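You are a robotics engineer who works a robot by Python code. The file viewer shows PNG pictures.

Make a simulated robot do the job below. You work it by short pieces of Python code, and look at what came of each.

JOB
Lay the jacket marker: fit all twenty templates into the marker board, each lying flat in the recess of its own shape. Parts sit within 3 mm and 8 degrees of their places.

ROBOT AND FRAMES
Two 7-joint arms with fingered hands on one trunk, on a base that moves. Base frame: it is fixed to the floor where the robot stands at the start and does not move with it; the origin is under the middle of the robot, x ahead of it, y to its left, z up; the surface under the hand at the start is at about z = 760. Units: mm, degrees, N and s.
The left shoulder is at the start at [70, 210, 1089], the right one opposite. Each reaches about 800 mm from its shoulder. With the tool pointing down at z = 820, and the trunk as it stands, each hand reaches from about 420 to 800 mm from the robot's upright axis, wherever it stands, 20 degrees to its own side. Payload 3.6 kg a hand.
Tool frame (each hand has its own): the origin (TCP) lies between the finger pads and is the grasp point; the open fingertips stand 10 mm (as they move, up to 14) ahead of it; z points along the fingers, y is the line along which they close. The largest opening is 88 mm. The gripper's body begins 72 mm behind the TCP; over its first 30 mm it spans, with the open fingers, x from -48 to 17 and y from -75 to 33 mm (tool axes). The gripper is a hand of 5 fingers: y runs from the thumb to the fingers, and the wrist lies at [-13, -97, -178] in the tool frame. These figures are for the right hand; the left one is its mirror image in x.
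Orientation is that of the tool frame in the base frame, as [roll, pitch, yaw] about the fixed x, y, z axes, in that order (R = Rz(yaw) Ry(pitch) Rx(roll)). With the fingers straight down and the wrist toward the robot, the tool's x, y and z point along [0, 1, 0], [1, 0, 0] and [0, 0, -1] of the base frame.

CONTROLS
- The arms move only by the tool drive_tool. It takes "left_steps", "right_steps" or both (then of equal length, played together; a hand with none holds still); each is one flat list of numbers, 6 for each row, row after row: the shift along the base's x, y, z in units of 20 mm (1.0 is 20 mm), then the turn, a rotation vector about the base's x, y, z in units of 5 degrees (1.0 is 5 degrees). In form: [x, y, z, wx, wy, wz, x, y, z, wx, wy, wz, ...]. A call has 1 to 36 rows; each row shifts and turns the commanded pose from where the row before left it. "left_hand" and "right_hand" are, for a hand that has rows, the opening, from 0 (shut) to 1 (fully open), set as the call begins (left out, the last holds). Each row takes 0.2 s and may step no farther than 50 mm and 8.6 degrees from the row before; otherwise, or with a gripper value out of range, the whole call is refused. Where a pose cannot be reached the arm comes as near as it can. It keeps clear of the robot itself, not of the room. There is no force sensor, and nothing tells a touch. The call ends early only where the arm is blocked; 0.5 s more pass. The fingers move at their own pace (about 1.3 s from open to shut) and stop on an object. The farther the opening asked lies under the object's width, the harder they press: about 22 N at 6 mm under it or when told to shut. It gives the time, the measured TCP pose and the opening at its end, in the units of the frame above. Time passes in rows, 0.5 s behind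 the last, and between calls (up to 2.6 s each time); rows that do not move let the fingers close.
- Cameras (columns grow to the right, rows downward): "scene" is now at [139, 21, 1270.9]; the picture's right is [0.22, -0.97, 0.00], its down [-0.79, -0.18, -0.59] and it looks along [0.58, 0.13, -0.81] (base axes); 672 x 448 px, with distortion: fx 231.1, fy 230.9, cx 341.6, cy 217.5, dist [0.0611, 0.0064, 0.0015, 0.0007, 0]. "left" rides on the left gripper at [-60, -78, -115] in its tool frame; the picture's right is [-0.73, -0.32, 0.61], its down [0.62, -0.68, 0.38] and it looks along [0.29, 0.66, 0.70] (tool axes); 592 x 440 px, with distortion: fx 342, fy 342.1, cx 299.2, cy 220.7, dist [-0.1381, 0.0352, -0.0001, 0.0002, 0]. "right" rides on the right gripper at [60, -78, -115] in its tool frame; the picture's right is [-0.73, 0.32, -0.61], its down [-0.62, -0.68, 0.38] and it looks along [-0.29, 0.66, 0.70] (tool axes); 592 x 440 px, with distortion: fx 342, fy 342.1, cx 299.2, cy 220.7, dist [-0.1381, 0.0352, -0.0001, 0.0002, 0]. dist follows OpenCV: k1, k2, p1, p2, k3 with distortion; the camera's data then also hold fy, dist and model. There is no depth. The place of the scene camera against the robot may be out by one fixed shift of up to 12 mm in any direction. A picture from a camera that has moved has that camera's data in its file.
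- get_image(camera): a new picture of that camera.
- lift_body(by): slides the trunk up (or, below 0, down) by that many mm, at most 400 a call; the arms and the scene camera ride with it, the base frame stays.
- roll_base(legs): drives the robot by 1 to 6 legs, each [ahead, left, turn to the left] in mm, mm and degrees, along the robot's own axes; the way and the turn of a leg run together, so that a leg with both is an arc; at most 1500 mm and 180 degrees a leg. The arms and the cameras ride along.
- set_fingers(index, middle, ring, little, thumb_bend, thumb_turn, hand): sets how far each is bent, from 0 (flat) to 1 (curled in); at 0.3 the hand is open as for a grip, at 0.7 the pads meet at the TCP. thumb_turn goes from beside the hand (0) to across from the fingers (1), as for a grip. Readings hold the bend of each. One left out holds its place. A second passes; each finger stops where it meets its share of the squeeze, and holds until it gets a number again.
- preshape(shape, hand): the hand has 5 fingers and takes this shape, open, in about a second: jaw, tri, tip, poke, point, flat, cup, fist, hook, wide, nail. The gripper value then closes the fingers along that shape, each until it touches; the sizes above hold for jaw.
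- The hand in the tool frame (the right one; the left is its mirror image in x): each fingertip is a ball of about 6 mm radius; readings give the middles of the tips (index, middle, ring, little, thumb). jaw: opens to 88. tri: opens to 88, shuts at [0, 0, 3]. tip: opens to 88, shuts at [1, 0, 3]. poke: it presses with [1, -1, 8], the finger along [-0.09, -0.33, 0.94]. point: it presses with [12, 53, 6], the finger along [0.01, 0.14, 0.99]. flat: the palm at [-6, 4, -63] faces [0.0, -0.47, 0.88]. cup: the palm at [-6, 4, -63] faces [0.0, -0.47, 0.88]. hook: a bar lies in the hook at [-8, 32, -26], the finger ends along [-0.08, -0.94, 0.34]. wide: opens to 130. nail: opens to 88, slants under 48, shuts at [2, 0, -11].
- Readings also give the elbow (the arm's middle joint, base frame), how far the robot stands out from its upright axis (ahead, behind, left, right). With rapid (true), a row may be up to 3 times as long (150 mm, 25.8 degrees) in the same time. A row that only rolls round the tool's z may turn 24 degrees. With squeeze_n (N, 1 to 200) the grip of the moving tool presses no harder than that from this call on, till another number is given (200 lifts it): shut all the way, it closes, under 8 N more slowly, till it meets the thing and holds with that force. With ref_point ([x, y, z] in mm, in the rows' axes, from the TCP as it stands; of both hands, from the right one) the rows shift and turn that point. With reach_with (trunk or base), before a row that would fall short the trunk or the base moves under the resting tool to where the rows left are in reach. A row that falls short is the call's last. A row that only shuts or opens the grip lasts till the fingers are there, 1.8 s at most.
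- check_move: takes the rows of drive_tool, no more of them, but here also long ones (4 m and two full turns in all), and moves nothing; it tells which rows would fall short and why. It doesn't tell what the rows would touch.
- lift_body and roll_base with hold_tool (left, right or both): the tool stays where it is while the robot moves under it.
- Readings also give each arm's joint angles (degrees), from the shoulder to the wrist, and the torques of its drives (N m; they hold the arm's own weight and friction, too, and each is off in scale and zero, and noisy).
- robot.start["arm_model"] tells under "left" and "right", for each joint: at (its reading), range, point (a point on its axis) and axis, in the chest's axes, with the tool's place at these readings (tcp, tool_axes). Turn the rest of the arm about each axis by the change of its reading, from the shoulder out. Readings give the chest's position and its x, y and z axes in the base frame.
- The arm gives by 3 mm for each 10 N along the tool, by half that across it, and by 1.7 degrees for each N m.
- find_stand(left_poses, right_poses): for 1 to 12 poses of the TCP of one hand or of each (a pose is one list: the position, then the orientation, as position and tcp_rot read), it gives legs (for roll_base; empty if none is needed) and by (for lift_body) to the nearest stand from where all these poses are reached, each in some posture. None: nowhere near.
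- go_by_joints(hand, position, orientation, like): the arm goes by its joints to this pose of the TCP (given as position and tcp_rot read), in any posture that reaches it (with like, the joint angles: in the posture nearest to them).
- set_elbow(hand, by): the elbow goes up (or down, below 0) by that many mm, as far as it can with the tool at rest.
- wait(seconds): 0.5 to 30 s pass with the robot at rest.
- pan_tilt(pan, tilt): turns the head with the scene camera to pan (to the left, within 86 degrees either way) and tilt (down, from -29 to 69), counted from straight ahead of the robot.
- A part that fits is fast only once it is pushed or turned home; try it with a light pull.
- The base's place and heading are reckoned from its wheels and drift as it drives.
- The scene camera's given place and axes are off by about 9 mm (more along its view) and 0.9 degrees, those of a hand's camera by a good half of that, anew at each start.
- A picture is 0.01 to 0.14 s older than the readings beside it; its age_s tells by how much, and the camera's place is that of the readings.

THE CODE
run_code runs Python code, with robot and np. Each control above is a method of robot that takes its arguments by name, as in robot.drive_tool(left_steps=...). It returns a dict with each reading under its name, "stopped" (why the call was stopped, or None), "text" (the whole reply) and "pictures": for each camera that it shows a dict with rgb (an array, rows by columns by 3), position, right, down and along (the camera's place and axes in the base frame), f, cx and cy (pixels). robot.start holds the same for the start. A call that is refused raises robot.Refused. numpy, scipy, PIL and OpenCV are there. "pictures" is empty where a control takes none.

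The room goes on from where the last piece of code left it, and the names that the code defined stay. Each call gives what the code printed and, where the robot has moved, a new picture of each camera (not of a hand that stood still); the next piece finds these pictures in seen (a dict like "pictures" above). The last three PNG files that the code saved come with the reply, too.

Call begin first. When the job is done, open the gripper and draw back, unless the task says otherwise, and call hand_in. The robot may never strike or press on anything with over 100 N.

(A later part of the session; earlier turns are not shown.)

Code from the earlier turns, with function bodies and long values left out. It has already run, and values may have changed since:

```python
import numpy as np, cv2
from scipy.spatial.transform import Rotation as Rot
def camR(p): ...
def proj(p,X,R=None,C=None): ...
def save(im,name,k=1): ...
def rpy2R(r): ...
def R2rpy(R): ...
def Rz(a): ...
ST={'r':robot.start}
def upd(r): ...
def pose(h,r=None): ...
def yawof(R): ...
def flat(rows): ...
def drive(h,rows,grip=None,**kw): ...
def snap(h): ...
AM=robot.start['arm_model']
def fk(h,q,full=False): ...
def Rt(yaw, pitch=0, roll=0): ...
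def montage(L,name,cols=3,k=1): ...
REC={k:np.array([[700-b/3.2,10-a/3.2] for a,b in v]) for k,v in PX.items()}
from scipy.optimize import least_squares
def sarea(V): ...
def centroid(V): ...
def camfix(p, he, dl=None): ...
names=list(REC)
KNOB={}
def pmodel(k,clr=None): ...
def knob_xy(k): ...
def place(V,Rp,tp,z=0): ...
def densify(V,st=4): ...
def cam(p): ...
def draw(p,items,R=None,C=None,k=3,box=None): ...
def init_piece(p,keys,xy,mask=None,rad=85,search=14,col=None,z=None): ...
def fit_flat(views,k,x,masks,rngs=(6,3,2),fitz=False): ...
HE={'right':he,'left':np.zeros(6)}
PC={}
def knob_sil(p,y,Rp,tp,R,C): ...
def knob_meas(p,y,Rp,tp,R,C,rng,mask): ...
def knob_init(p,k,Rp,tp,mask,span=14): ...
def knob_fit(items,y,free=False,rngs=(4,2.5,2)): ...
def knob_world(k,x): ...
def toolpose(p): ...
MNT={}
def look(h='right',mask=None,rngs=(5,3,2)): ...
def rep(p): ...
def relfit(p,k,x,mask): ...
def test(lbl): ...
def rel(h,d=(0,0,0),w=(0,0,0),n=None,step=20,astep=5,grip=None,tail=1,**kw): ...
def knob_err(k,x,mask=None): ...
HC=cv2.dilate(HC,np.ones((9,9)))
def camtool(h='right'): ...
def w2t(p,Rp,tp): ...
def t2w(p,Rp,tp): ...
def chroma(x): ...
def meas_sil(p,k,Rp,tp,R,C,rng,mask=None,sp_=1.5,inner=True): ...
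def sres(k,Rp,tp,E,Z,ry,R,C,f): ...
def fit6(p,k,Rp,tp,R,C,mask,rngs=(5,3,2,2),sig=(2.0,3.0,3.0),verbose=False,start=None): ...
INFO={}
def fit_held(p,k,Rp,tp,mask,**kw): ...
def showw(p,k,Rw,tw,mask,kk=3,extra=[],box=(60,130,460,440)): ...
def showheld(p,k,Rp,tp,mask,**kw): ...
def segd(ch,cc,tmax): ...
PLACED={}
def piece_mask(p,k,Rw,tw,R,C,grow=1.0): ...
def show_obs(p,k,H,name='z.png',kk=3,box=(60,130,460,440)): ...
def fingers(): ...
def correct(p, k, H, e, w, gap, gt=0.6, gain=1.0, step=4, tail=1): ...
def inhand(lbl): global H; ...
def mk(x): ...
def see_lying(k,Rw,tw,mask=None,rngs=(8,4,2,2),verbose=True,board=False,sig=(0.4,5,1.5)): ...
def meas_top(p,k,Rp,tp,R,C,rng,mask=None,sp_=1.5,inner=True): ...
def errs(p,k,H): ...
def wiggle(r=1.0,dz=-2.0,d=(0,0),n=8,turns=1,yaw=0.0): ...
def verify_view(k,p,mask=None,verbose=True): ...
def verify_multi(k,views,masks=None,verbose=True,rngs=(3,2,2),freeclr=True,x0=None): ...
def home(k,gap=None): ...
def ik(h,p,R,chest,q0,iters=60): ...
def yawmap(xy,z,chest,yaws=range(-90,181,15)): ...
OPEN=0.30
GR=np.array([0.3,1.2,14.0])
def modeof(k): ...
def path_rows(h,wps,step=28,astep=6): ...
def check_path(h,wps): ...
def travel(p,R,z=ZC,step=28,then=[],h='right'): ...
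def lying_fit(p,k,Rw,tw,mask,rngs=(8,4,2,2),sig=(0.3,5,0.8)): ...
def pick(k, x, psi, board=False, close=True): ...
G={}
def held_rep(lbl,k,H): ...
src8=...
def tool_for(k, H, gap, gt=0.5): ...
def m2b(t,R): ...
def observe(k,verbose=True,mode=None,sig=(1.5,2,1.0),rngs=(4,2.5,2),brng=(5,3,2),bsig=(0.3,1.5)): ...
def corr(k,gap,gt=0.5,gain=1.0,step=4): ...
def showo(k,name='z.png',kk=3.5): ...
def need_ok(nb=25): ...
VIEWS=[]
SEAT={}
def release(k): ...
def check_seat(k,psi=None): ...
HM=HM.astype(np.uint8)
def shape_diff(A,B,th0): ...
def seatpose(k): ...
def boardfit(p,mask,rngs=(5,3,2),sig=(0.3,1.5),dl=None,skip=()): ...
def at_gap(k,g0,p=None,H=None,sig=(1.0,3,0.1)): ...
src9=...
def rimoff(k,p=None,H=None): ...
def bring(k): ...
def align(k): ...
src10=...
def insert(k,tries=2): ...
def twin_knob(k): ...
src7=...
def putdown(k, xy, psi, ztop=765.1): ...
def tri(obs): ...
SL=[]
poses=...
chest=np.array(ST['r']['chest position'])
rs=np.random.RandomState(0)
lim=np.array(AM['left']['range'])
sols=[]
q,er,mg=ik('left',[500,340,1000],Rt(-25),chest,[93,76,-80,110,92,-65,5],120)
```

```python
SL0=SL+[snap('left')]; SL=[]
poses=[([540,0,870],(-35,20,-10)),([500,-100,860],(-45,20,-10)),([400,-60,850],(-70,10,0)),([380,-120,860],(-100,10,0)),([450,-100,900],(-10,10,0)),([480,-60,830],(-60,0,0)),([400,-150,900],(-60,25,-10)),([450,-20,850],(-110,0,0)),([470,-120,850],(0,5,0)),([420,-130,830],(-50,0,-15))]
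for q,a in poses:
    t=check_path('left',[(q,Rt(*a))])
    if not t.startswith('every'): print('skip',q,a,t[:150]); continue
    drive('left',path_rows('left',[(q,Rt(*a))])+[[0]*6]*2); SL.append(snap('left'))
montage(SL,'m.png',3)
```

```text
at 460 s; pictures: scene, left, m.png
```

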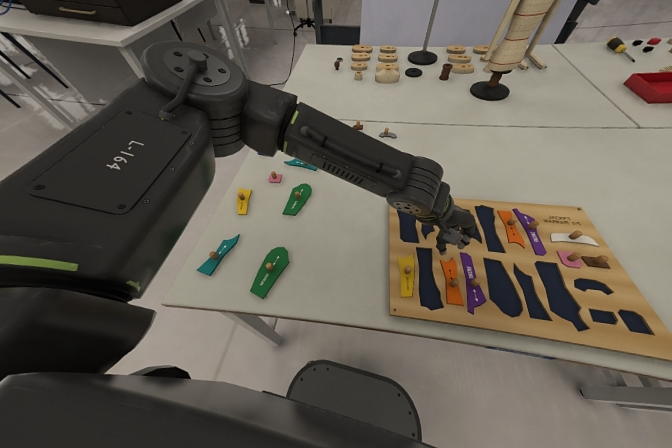

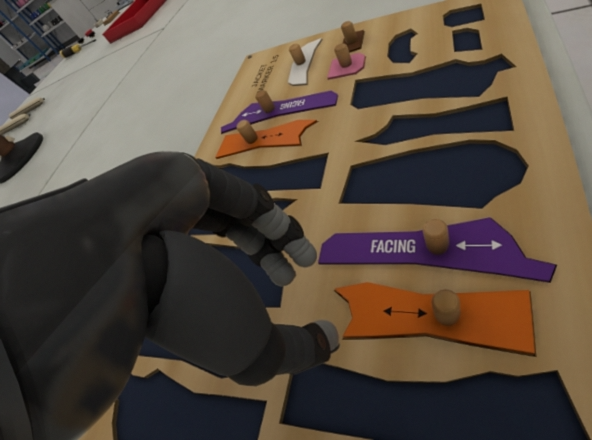

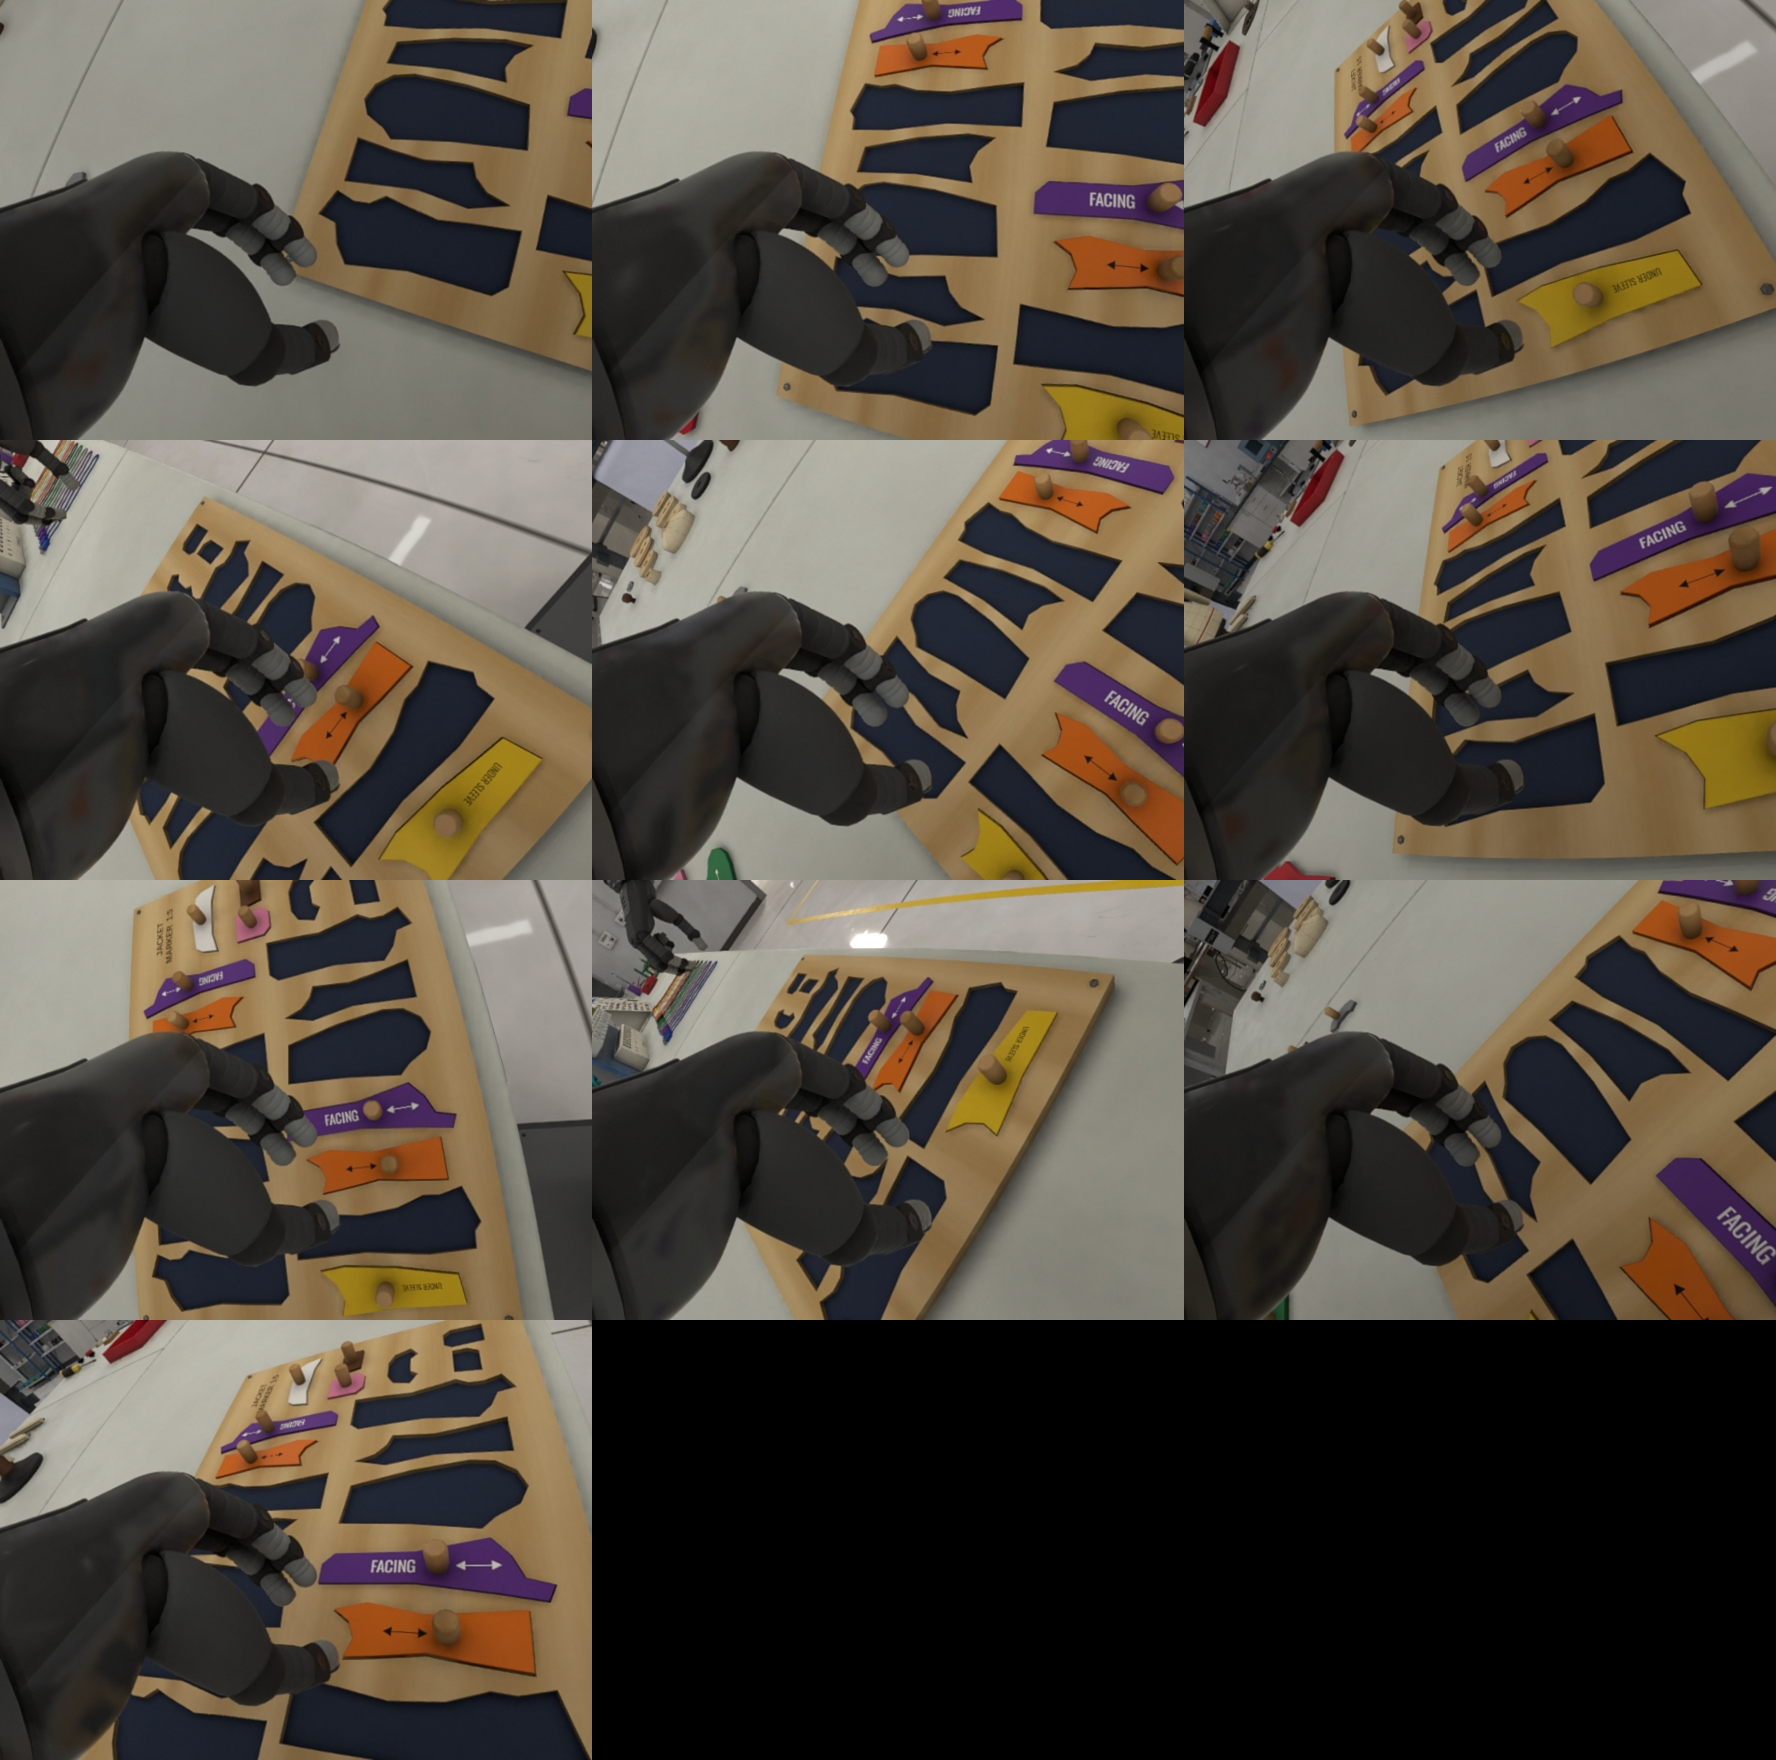

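```python
def iswood(c): return (c[...,0]>78)&(c[...,0]-c[...,2]>0.27*c[...,0])&(c[...,0]-c[...,1]>8)&(c[...,0]-c[...,1]<0.3*c[...,0])&(c[...,2]>0.33*c[...,0])
HMR,HCR=HM.copy(),HC.copy()
def mirror(m,dx=0,dy=0): return cv2.warpAffine(m,np.array([[-1,0,598.4+dx],[0,1,dy]],float),(592,440),borderMode=cv2.BORDER_REPLICATE,flags=cv2.INTER_NEAREST)
HML=mirror(HMR,8,3); HCL=mirror(HCR,8,3)
o=SL[0]['rgb'].copy(); o[(cv2.dilate(HML,np.ones((3,3)))-HML)>0]=(255,0,0); save(o,'z.png',2)
HE['left']=np.zeros(6)
for it in range(2):
    for p in SL:
        boardfit(p,HML,rngs=(14,9,5,3,2) if it==0 else (3,2),sig=(2,10)); 
    T=[cam(p) for p in SL]
    def f(he):
        r=[]
        for p,(R,C) in zip(SL,T):
            R2,C2=camfix(p,he); r+=list(np.degrees(Rot.from_matrix(R@R2.T).as_rotvec())/0.1)+list((C-C2)/0.6)
        return np.array(r)
    o=least_squares(f,HE['left']); HE['left']=o.x
    print(o.x); print(o.fun.reshape(-1,6)*[.1,.1,.1,.6,.6,.6]); print([(p['n'],round(p['e'],2)) for p in SL])
    for p in SL: p['dl']=np.zeros(6)
a=[]
for p in SL:
    t_,R_=pose('left',p['read']); a.append(np.r_[R_.T@(p['position']-t_),np.degrees(Rot.from_matrix(R_.T@camR(p)).as_rotvec())])
a=np.array(a); print(a.mean(0),a.std(0))
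MNT['left']=(Rot.from_rotvec(np.radians(a.mean(0)[3:])).as_matrix(),np.array([-60,-78,-115.]))
```

```text
[ 0.56 -0.02 -0.19 -0.73 -1.25  2.58]
[[ 0.04  0.05 -0.03  1.87 -0.05  1.54]
 [ 0.03  0.03  0.03  0.07 -1.   -0.81]
 [-0.03 -0.07  0.08 -0.2   0.76  0.13]
 [ 0.04 -0.07  0.01 -0.53  0.45  0.31]
 [ 0.02 -0.02 -0.05  0.53  0.02 -0.47]
 [-0.07 -0.    0.03  0.21  0.62 -0.21]
 [-0.02 -0.12  0.01 -0.42 -0.26 -0.7 ]
 [-0.02  0.09 -0.07  0.74  1.4  -0.22]
 [-0.   -0.04 -0.04  1.09 -0.46 -0.38]
 [ 0.03  0.16 -0.07 -0.17  0.85 -0.08]]
[(495, 0.09), (760, 0.11), (653, 0.15), (549, 0.16), (641, 0.13), (624, 0.12), (693, 0.15), (456, 0.14), (538, 0.1), (688, 0.14)]
[ 0.56 -0.03 -0.19 -0.73 -1.26  2.58]
[[ 0.04  0.05 -0.02  1.83 -0.06  1.55]
 [ 0.03  0.04  0.02  0.09 -1.01 -0.81]
 [-0.03 -0.07  0.08 -0.18  0.76  0.12]
 [ 0.04 -0.07  0.   -0.53  0.46  0.29]
 [ 0.03 -0.02 -0.05  0.53 -0.03 -0.47]
 [-0.07 -0.    0.03  0.21  0.62 -0.21]
 [-0.02 -0.12  0.01 -0.4  -0.26 -0.7 ]
 [-0.02  0.09 -0.07  0.75  1.4  -0.21]
 [-0.   -0.04 -0.04  1.09 -0.45 -0.39]
 [ 0.03  0.16 -0.07 -0.16  0.86 -0.07]]
[(496, 0.09), (776, 0.11), (675, 0.15), (561, 0.16), (731, 0.14), (641, 0.12), (707, 0.15), (470, 0.14), (547, 0.1), (698, 0.14)]
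[ -59.41  -78.12 -113.84  -39.3   -45.68 -136.09] [0.75 0.73 0.72 0.1  0.12 0.07]
at 460 s; pictures: z.png
```

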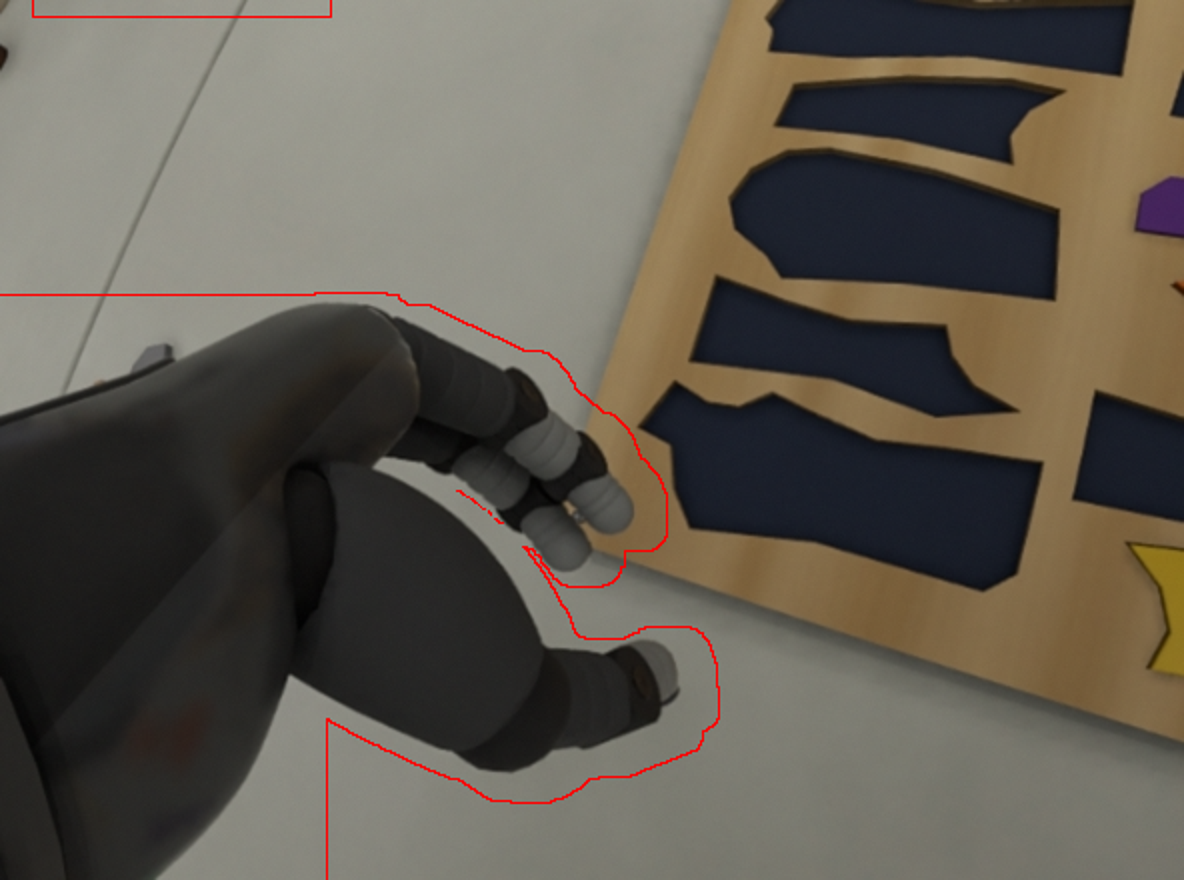

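```python
HML=mirror(HMR,-2,2); HCL=mirror(HCR,-2,2); HML[:20]=0; HMR[:20]=0
def gen(s):
    return s.replace("'right_gripper_width'","HAND+'_gripper_width'").replace("'right_fingertips'","HAND+'_fingertips'").replace("h='right'","h=None").replace("'right'","HAND")
s7=gen(src7).replace("    p0,R0=pose(h); p=np.asarray(p,float); wps=[]","    h=h or HAND; p0,R0=pose(h); p=np.asarray(p,float); wps=[]").replace("G={}\n","")
s7=s7.replace("OPEN=0.30; GRIP=8.7/88; GR=np.array([0.3,1.2,14.0]); ZC=835.","OPEN=0.30; GRIP=8.7/88; ZC=835.").replace("flat(rows)})['text']","flat(tobase(rows))})['text']").replace("box=(40,120,480,440)","box=(40,120,480,440) if HAND=='right' else (112,120,552,440)")
s8=gen(src8).replace("    return m2b(t,R)","    return t,R").replace("BASE=dict(R=np.eye(3),t=np.zeros(3))","").replace("BASE['R']@d,BASE['R']@ww","d,ww").replace("np.maximum(uv.min(0)-25,0),np.minimum(uv.max(0)+25,[400,440])","np.maximum(uv.min(0)-25,[0 if HAND=='right' else 195,0]),np.minimum(uv.max(0)+25,[400 if HAND=='right' else 592,440])")
s11=r'''
BASE=dict(R=np.eye(3),t=np.zeros(3))
def tobase(rows): return [list(np.r_[BASE['R']@np.array(r[:3],float),BASE['R']@np.array(r[3:],float)]) for r in rows]
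def pose(h,r=None):
    r=r or ST['r']
    return BASE['R'].T@(np.array(r[h+'_position'],float)-BASE['t']), BASE['R'].T@rpy2R(r[h+'_tcp_rot'])
def drive(h,rows,grip=None,**kw):
    r=None; rows=tobase(rows)
    for i in range(0,len(rows),36):
        a={h+'_steps':flat(rows[i:i+36])}
        if grip is not None and i==0: a[h+'_hand']=float(grip)
        r=upd(robot.drive_tool(**a,**kw))
        if r['stopped']: print('STOPPED',r['stopped']); raise RuntimeError('stopped')
    return r
def snap(h):
    r=robot.get_image(camera=h)
    p=dict(r['pictures'][h]); p['cam']=h
    p['position']=BASE['R'].T@(np.array(p['position'])-BASE['t'])
    for a in ('right','down','along'): p[a]=BASE['R'].T@np.array(p[a])
    return p
def camtool(h=None):
    h=h or HAND; Rn,Cn=MNT[h]; return camfix(dict(right=Rn[:,0],down=Rn[:,1],along=Rn[:,2],position=Cn),HE[h])
def use(h):
    global HAND,HM,HC,GR,SG
    HAND=h; SG=1 if h=='right' else -1
    HM,HC=(HMR,HCR) if h=='right' else (HML,HCL); GR=np.array([0.2*SG,1.8,14.0])
def fingers():
    r=ST['r']; print('  w',r[HAND+'_gripper_width'],[r[HAND+'_fingertips'][i] for i in (0,1,4)],'t',r['time'])
def wiggle(r=1.0,dz=-2.0,d=(0,0),n=8,turns=1,yaw=0.0):
    pts=[np.zeros(4)]
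    for i in range(1,n*turns+1):
        a=2*np.pi*i/n; f=i/(n*turns)
        pts.append(np.array([d[0]+r*np.cos(a),d[1]+r*np.sin(a),dz*f,yaw*np.sin(2*a)]))
    pts.append(np.array([d[0],d[1],dz,0]))
    return drive(HAND,[[x/20,y/20,z/20,0,0,w/5] for x,y,z,w in np.diff(pts,axis=0)]+[[0]*6])
def letgo():
    drive(HAND,[[0]*6]*2,grip=OPEN)
def rise(): rel(HAND,(0,0,12),n=2,tail=0); rel(HAND,(0,0,32),n=2,tail=0)
def release(k):
    letgo(); rise(); PLACED[k]=1; PC.pop(k,None)
def check_seat(k,psi=None):
    psi=yawof(pose(HAND)[1]) if psi is None else psi; vs=[]; c=home(k)[1]; SEAT.pop(k,None)
    for opts in ([(55,-5,62)],[(75,105,62),(75,70,62),(110,50,62)]):
        done=False
        for dpsi in (0,20,-20,40,-40):
            for o in opts:
                R=Rt(psi+dpsi); t=c-R@(np.array(o,float)*[SG,1,1])
                if check_path(HAND,[(t,R)]).startswith('every row'):
                    drive(HAND,path_rows(HAND,[(t,R)])+[[0]*6]); vs.append(boardfit(snap(HAND),HM)); done=True; break
            if done: break
    VIEWS.extend(vs)
    o=verify_multi(k,vs,rngs=(4,2.5,2)); SEAT[k]=o
    ims=[]
    for p in vs:
        uv=proj(p,place(pmodel(k),*home(k)),*cam(p)); b=np.r_[np.maximum(uv.min(0)-20,0),uv.max(0)+20]
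        ims.append(draw(p,[],k=min(4,700/(b[2]-b[0]),500/(b[3]-b[1])),box=b))
    montage(ims,'v.png',2)
    print(' board pts',[p['n'] for p in vs])
    return o
BOARD=np.array([[604,9],[649.5,-460],[322.5,-494],[275,-22]])
def room(k,x):
    # least distance of the template at x from the board, the table's edges and the other loose templates
    P=densify(pmodel(k),2)@Rz(x[2])[:2,:2].T+x[:2]; out=[]
    for j,V in [('board',BOARD)]+[(j,pmodel(j)@Rz(y[2])[:2,:2].T+y[:2]) for j,y in PC.items() if j!=k]:
        V32=V.astype(np.float32); out.append((min(-cv2.pointPolygonTest(V32,(float(a),float(b)),True) for a,b in P),j))
    out.append((float((P[:,0]-(240-0.1*P[:,1])).min()),'edge'))
    return min(out)
def putdown(k,xy,psi,ztop=765.1):
    H=G['H']; R=Rt(psi); kb=np.r_[knob_xy(k),0]; f=H[0]@kb+H[1]
    t=np.r_[xy,ztop]-R@f; rm=room(k,np.r_[(R@H[1]+t)[:2],R2rpy(R@H[0])[2]]); print(' room',round(rm[0]),rm[1])
    if rm[0]<12: raise RuntimeError('no room')
    travel(t+[0,0,24],R,then=[(t,R)])
    p=snap(HAND); H=fit_held(p,k,*H,HC,rngs=(7,4,2.5,2),sig=(2,2,0.3),mode=modeof(k)); G['H']=H
    Rw,tw=t2w(p,*H); zf=(Rw@kb+tw)[2]
    rel(HAND,(0,0,ztop+4-zf),step=6,tail=0); rel(HAND,(0,0,-4.4),n=3)
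    letgo()
    p=snap(HAND); Rw,tw=t2w(p,*H); th=R2rpy(Rw)[2]
    Rw,tw,kt=lying_fit(p,k,Rz(th),np.r_[tw[:2],ztop],HM,rngs=(6,4,2,2))
    print(' put',k,tw,round(R2rpy(Rw)[2],1),'knob',kt,INFO['n'],round(INFO['e'],2))
    rise(); PC[k]=np.r_[tw[:2],R2rpy(Rw)[2],ztop]
'''
LIB=s7+s8+gen(src9)+gen(src10)+s11; exec(LIB); open('lib.py','w').write(LIB)
use('left')
for j in list(PC):
    if j in PLACED: del PC[j]
PL=dict(robot.start['pictures']['left']); PL['cam']='left'
LV=[PL]+SL0
for nm,xy in [('green',(322,233)),('green',(528,249)),('teal',(325,372)),('teal',(670,282)),('yellow',(490,397)),('pink',(592,345)),('back',(755,425)),('back',(785,160)),('front',(810,257)),('front',(747,63)),('grey',(885,45)),('brown',(905,155))]:
    keys=[j for j in names if j.rstrip('AB')==nm]; res=[]
    vs=[p for p in LV if (lambda u:20<u[0]<575 and 15<u[1]<425 and HML[int(u[1]),int(u[0])]==0)(proj(p,np.r_[xy,765],*cam(p))[0])]
    vs.sort(key=lambda p:np.linalg.norm(cam(p)[1]-np.r_[xy,765]))
    if not vs: print(nm,xy,'no view'); continue
    for bb in init_piece(vs[0],keys,xy,HML):
        x,n,e=fit_flat(vs,bb[1],[bb[2],bb[3],bb[4],765.1],[HML]*len(vs)); print(bb[1],round(float(bb[5]),2),x,n,round(e,2),len(vs),end=' | ')
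    print()
```

```text
greenB 0.79 [316.59 237.9  165.69 765.1 ] 138 0.13 1 | greenA 0.74 [316.6  239.06  -9.1  765.1 ] 89 0.77 1 | 
greenA 0.75 [533.07 249.19  -9.25 765.1 ] 395 0.43 4 | greenB 0.71 [532.61 248.29 165.88 765.1 ] 294 0.83 4 | 
teal (325, 372) no view
tealB 0.57 [671.64 280.18  80.6  765.1 ] 258 0.78 3 | tealA 0.44 [672.85 280.02 -98.45 765.1 ] 189 0.74 3 | 
yellowA 0.68 [ 493.07  395.3  -165.82  765.1 ] 122 0.34 2 | yellowB 0.5 [491.4  394.14  15.42 765.1 ] 72 0.95 2 | 
pinkB 0.54 [594.76 343.53  92.2  765.1 ] 92 0.54 2 | pinkA 0.54 [594.75 343.54 -87.8  765.1 ] 92 0.53 2 | 
backA 0.29 [755.9  420.6   -8.73 765.1 ] 110 0.66 2 | backB 0.27 [756.32 421.31 166.8  765.1 ] 110 0.67 2 | 
backB 0.55 [ 787.47  159.22 -180.33  765.1 ] 297 0.58 3 | backA 0.5 [787.71 158.21  -0.13 765.1 ] 227 0.75 3 | 
frontB 0.55 [815.68 255.32   4.75 765.1 ] 167 0.37 2 | frontA 0.42 [ 820.47  256.86 -177.37  765.1 ] 119 0.66 2 | 
frontA 0.65 [745.7   62.28  -2.8  765.1 ] 499 0.7 4 | frontB 0.5 [735.99  60.76   4.42 765.1 ] 352 0.92 4 | 
grey 0.71 [879.7   37.42  -3.56 765.1 ] 12 0.15 2 | 
brownB 0.64 [ 906.71  149.71 -173.65  765.1 ] 66 0.47 3 | brownA 0.56 [906.39 151.82   8.14 765.1 ] 31 0.61 3 |
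at 460 s; pictures: none, as the robot has not moved
```

```python
for j,x in dict(greenB=[316.6,237.9,165.7],greenA=[533.1,249.2,-9.25],tealB=[671.6,280.2,80.6],tealA=[325,372,160],yellowA=[493.1,395.3,-165.8],pinkB=[594.8,343.5,92.2],backA=[755.9,420.6,-8.7],backB=[787.5,159.2,179.7],frontB=[815.7,255.3,4.75],frontA=[746.7,63.1,-2.85],grey=[880,37.4,-3.6],brownB=[906.7,149.7,-173.7]).items(): PC[j]=np.r_[x,765.1]
def survey(k,psi,offs=((45,5,70),(30,0,70),(15,0,75),(0,0,80))):
    x=PC[k]; R=Rt(psi)
    for o in offs:
        t=np.r_[x[:2],765.1]-R@(np.array(o,float)*[SG,1,1])
        try: travel(t,R); break
        except RuntimeError as ex: print(' ',o,str(ex)[:90])
    else: raise RuntimeError('no view')
    p=snap(HAND); keys=[j for j in names if j.rstrip('AB')==k.rstrip('AB')]; res=[]
    for j in keys:
        cands=[bb[2:5] for bb in init_piece(p,[j],x[:2],HM,search=10)]+([x[:3]] if j==k else [])
        best=None
        for c in cands:
            Rw,tw,kt=lying_fit(p,j,Rz(c[2]),np.r_[c[0],c[1],765.1],HM,rngs=(9,5,3,2,2)); sc=INFO['n']*(1-INFO['e'])
            if best is None or sc>best[0]: best=(sc,j,Rw,tw,INFO['n'],INFO['e'])
        res.append(best); print(' survey',j,best[3],round(R2rpy(best[2])[2],1),'n',best[4],'e',round(best[5],2))
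    sc,j,Rw,tw,n,e=max(res,key=lambda r:r[0])
    if j!=k and not k.startswith('pink'): save(showw(p,j,Rw,tw,HM,kk=2,box=(0,0,592,440)),'s.png'); raise RuntimeError('it is '+j)
    sc,j,Rw,tw,n,e=[r for r in res if r[1]==k][0]
    PC[k]=np.r_[tw[:2],R2rpy(Rw)[2],765.1]
    b=knob_init(p,k,Rw,tw,HM,span=14); y,n,e=knob_fit([(p,Rw,tw,HM)],[b[1],b[2],5.9,20],rngs=(5,3,2)); print(' knob',np.array(b),y[:2],n,round(e,2))
    o=k[:-1]+('A' if k[-1]=='B' else 'B')
    if o in KNOB and o!=k and k!='grey': print('  twin says',twin_knob(k))
    KNOB[k]=y[:2]
    uv=proj(p,place(pmodel(k),Rw,tw),*cam(p)); b=np.r_[np.maximum(uv.min(0)-25,0),uv.max(0)+25]
    H=cv2.convexHull(knob_sil(p,y,Rw,tw,*cam(p)).astype(np.float32))[:,0]
    save(showw(p,k,Rw,tw,HM,kk=min(4,800/(b[2]-b[0]),600/(b[3]-b[1])),box=b,mode=modeof(k),extra=[(H,(255,255,255),'l')]),'s.png')
k='greenA'; survey(k,-50); pick(k,PC[k],-50,refk=False)
```

```text
survey greenA [532.05 248.97 766.11] -9.1 n 192 e 0.11
 survey greenB [532.59 247.57 765.6 ] 165.4 n 129 e 0.78
 knob [ 0.47  0.07 -0.01] [ 0.54 -0.16] 60 0.45
 pick greenA [533.81 249.9  764.77] -9.3 knob [-1.2   1.15 56.86] n 143 9 0.12
 pick greenA [531.83 250.43 765.69] -9.3 knob [-0.35  0.68 32.93] n 118 6 0.13
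 pick greenA [533.38 250.3  765.64] -9.2 knob [-0.23  2.76 13.26] n 112 4 0.14
 pick greenA [531.74 250.08 765.58] -9.2 knob [-0.56  2.07 13.44] n 107 4 0.15
  closed rot [-0.27  0.43  0.22] knob [-0.44  0.27  3.41] n 128 5 0.2 w 9.2 [9.2, 8.1, -10.6]
  lifted rot [ 1.94  4.05 -0.66] knob [-0.33  0.56  3.72] n 110 5 0.23 w 7.4 [9.2, 8.1, -12.0]
at 473 s; pictures: scene, left, s.png, z.png
```

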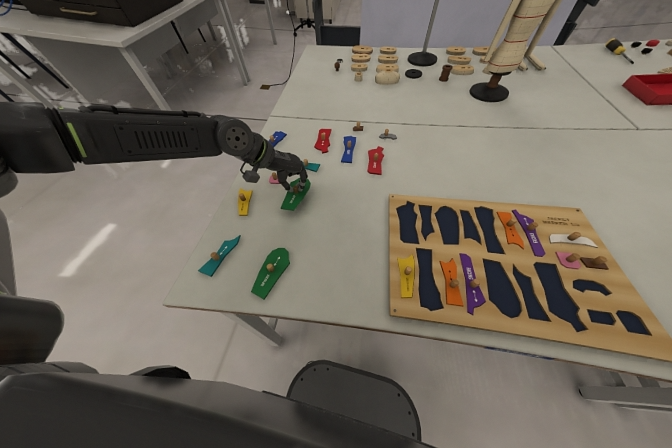

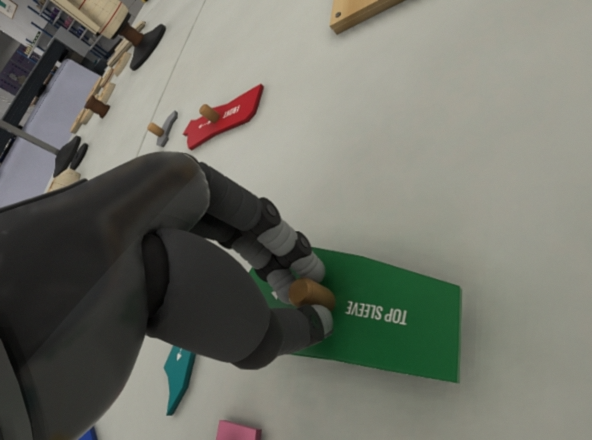

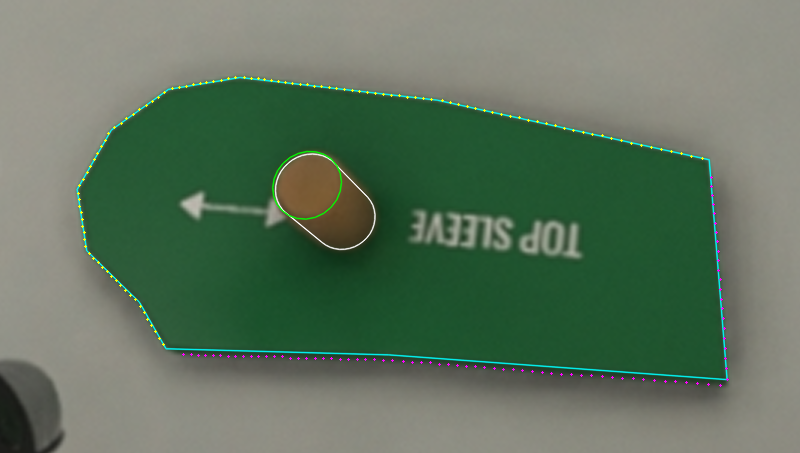

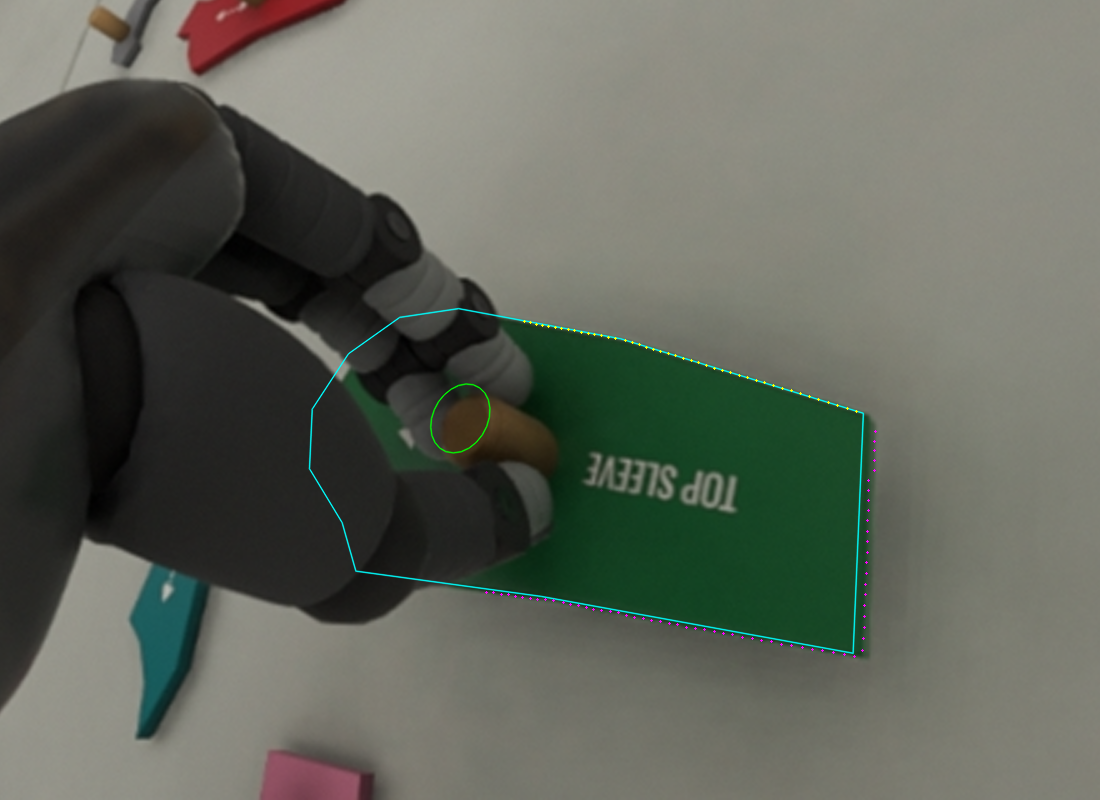

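```python
def use(h):
    global HAND,HM,HC,GR,SG
    HAND=h; SG=1 if h=='right' else -1
    HM,HC=(HMR,HCR) if h=='right' else (HML,HCL); GR=np.array([0.2*SG,1.8 if h=='right' else 0.8,14.0])
use('left')
bring(k); align(k); print(insert(k))
```

```text
place yaw -41.5
 obs sil err [-0.24  0.76 21.19] rot [ 2.45 -2.03  0.83] knob [-0.83 -0.6   3.88] n 108 5 0.13 board 441 0.1 tz 812.1
 obs sil err [0.07 0.54 6.51] rot [ 2.14 -0.95  0.32] knob [-1.04 -0.4   3.97] n 103 5 0.19 board 418 0.1 tz 797.5
 obs sil err [1.03 0.11 1.99] rot [ 1.41 -1.39 -0.1 ] knob [-0.87 -0.47  4.04] n 111 5 0.11 board 412 0.09 tz 793.1
 obs sil err [-0.87  0.55  2.78] rot [-0.44  0.58 -0.44] knob [-0.41 -0.77  3.8 ] n 115 5 0.28 board 419 0.11 tz 793.7
 obs sil err [ 0.32 -0.4   2.97] rot [ 0.16 -0.66  0.32] knob [-0.71 -0.73  3.94] n 107 5 0.16 board 408 0.11 tz 794.0
 obs top err [-0.2   0.31  0.95] rot [-0.13  0.61  0.02] knob [-0.59 -0.73  3.99] n 106 5 0.17 board 405 0.09 tz 792.0
 obs top err [ 0.21  0.35 -0.8 ] rot [0.   0.36 0.13] knob [-0.68 -0.92  4.08] n 103 5 0.21 board 398 0.1 tz 790.3
 obs top err [-0.18  0.29 -2.61] rot [-0.28  1.41 -0.17] knob [-0.42 -1.02  4.1 ] n 81 5 0.33 board 393 0.1 tz 788.6
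 rim {5: 0.06} low [-4.1 -3.9 -3.6 -3.2 -2.2 -1.1 -1.1 -2.4 -3.4 -3.6 -4. ]
 obs top err [-0.26 -0.44 -4.18] rot [-1.56  1.24 -0.13] knob [-0.22 -0.99  4.02] n 98 5 0.14 board 393 0.11 tz 786.9
 rim {5: 0.1} low [-5.6 -5.1 -4.6 -4.1 -3.2 -2.4 -3.1 -4.5 -5.6 -5.6 -5.8]
True
at 485 s; pictures: scene, left, z.png
```

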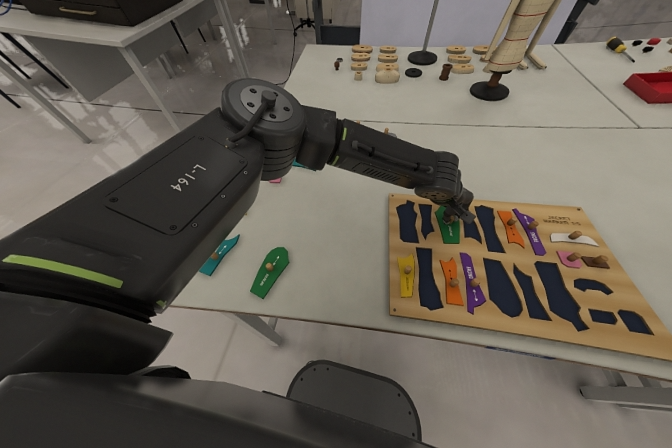

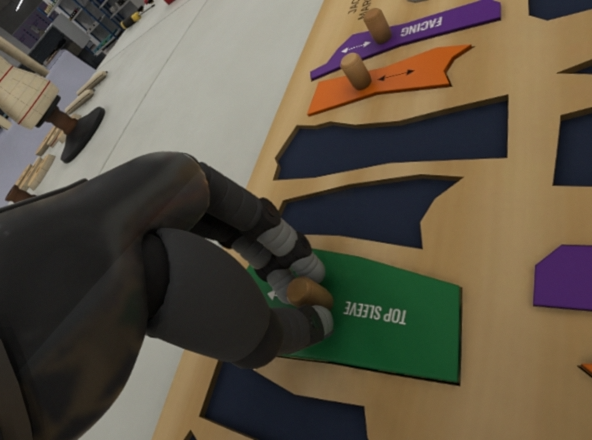

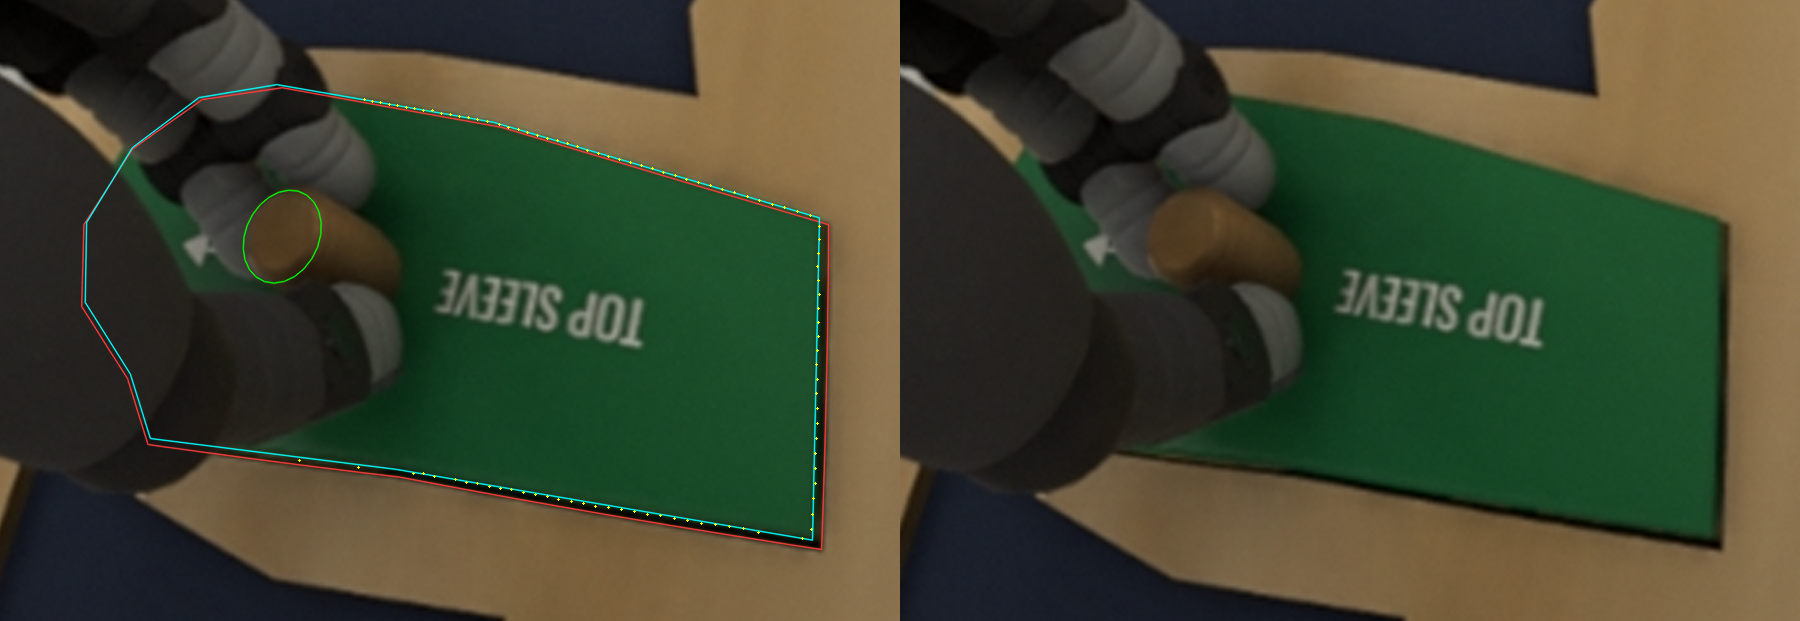

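```python
release(k); check_seat(k)
Y=range(-60,166,15)
def ymap(lbl,h,xy,base=(0,0)):
    s=1 if h=='right' else -1
    m=yawmap((xy[0]-base[0],s*(xy[1]-base[1])),790,np.array([3,0,1089.]),Y); print('%-12s'%(lbl+' '+h[0]),' '.join('%4d'%v if v>=0 else '   .' for v in m))
print(' '*12,' '.join('%4d'%a for a in Y),'(left: negate)')
for j in ['greenB','tealA','yellowA','pinkB','tealB']: ymap(j,'left',PC[j])
for xy in [(330,110),(400,100),(480,110),(560,100),(480,240),(560,240)]:
    for h in ('left','right'): ymap(str(xy).replace(' ',''),h,xy)
for j in ['tealA','yellowA','backB','greenB','frontA']: ymap('>'+j,'left',centroid(REC[j]))
for j in ['tealA','yellowA','backB','greenB','tealB','backA','grey','brownB']: ymap('>'+j,'right',centroid(REC[j]))
```

```text
seat greenA   dxy  0.47 -0.22 tilt -0.04  0.05 yaw  0.16 top 1.82 (1.8..1.9) clr 0.44 views 2 n 344 e 0.20 sd tilt 0.21 0.12 z 0.11
 board pts [406, 443]
              -60  -45  -30  -15    0   15   30   45   60   75   90  105  120  135  150  165 (left: negate)
greenB l        .    .    .    .    .    .    .    1    5   10   15   19   13    7    3    0
tealA l         .    .    .    1    4    9   14   19   24   29   19    9    1    .    .    .
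yellowA l       .    6   16   28   36   40   43   35   24   13    3    .    .    .    .    .
pinkB l         4    8   16   24   33   38   37   28   18    7    .    .    .    .    .    .
tealB l         6   10   17   24   31   36   33   25   12    .    .    .    .    .    .    .
(330,110) l     .    .    .    .    .    .    .    .    2    7   12   17   20   15   11    6
(330,110) r     .    .    .    0    2    4    7   12   20   25   29   30   26   20   14    7
(400,100) l     1    2    0    .    0    7    9   12   16   21   27   23   17   11    6    1
(400,100) r     .    .    2    3    5    8   12   18   25   29   31   27   21   14    7    0
(480,110) l     3    2    2    3    8   16   24   29   34   32   24   17   10    4    .    .
(480,110) r     .    .    1    4    8   12   17   24   29   31   28   22   13    4    .    .
(560,100) l     2    3    5    8   14   22   29   34   33   26   18   10    1    .    .    .
(560,100) r     .    .    2    6   11   16   24   29   32   29   22   12    .    .    .    .
(480,240) l     .    .    0    8   18   23   27   32   36   27   18   10    3    .    .    .
(480,240) r     .    .    .    .    .    3    7   11   12   11    8    2    .    .    .    .
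(560,240) l     1    3    7   14   22   31   37   36   29   20   11    2    .    .    .    .
(560,240) r     .    .    .    .    .    .    0    2    0    .    .    .    .    .    .    .
>tealA l        .    .    2    6   10   15   22   28   31   30   24   16    5    .    .    .
>yellowA l      .    .    .    .    3    9   13   15   16   14    8    .    .    .    .    .
>backB l        .    .    1    3    4    6   10   15   23   28   31   28   23   17   10    3
>greenB l       .    .    .    .    .    0    6   11   14   15   15   12    8    1    .    .
>frontA l       .    1    4    6   10   14   21   27   31   31   25   18    9    0    .    .
>tealA r        2    3    4    7   12   20   27   33   34   29   21   13    5    .    .    .
>yellowA r      1    2    4    9   18   27   34   37   33   24   15    8    0    .    .    .
>backB r        .    1    .    .    .    3    4    7   11   16   21   25   18   13    8    3
>greenB r       .    .    .    1    3    5    9   14   19   25   25   16    9    3    .    .
>tealB r        .    .    .    4    5    9   13   18   24   29   22   12    5    0    .    .
>backA r        0    2    5   13   22   31   37   37   31   21   12    4    .    .    .    .
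>grey r         .    6   18   22   26   30   36   40   29   18    7    .    .    .    .    .
>brownB r       .    6   10   12   15   20   26   31   34   23   12    3    .    .    .    .
at 491 s; pictures: scene, left, v.png
```

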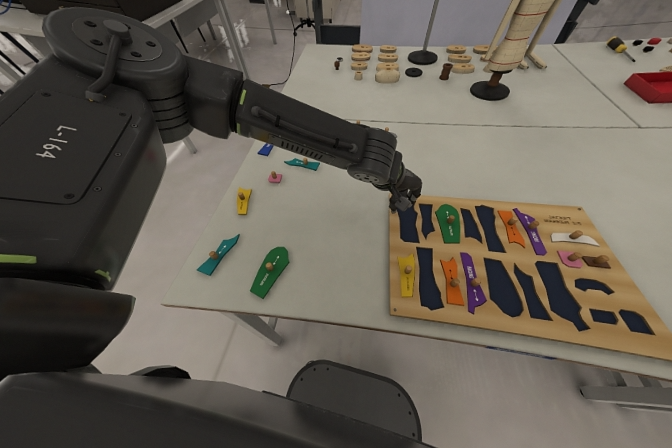

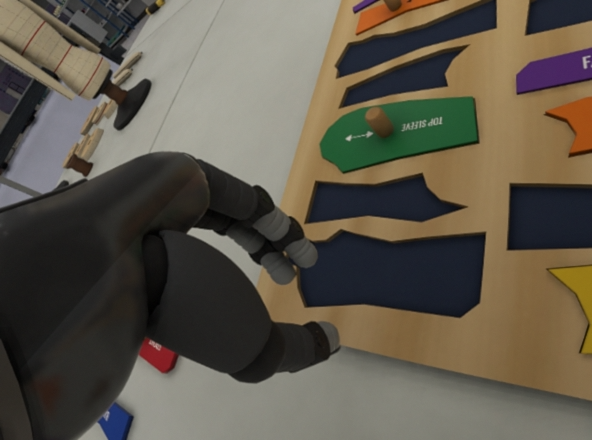

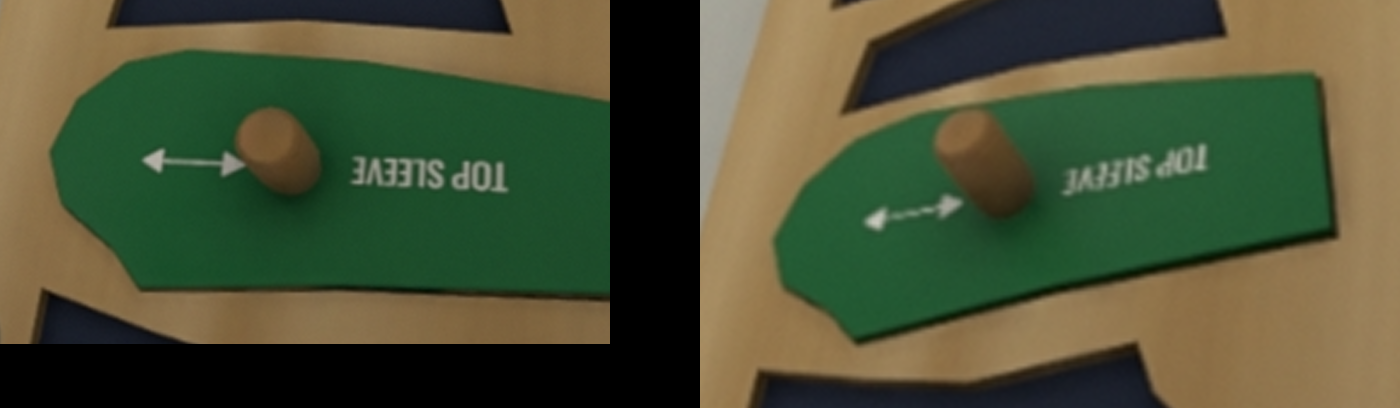

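```python
k='tealA'; survey(k,-45); pick(k,PC[k],-35,refk=False); putdown(k,(470,110),-110)
```

```text
survey tealA [326.31 369.38 765.28] 164.6 n 158 e 0.12
 survey tealB [326.58 370.46 764.79] -16.2 n 114 e 0.65
 knob [0.25 7.19 1.  ] [7.47 0.64] 60 0.42
 pick tealA [324.56 370.79 763.89] 164.9 knob [-2.37  0.74 56.47] n 136 8 0.21
 pick tealA [325.94 370.45 764.6 ] 165.0 knob [-0.62  0.59 32.76] n 102 5 0.2
 pick tealA [326.47 370.78 765.02] 164.6 knob [ 0.55  1.02 13.91] n 73 5 0.17
  closed rot [ 1.28  0.35 -1.24] knob [1.48 2.57 3.72] n 62 3 0.12 w 11.1 [10.9, 11.3, -10.4]
  lifted rot [ 3.8  -0.06 -7.23] knob [2.03 2.82 3.67] n 59 3 0.08 w 9.9 [9.2, 10.5, -8.8]
 room 40 board
 put tealA [471.68 102.61 764.72] 92.1 knob [ 2.52  2.   11.58] 74 0.16
at 515 s; pictures: scene, left, s.png, z.png
```

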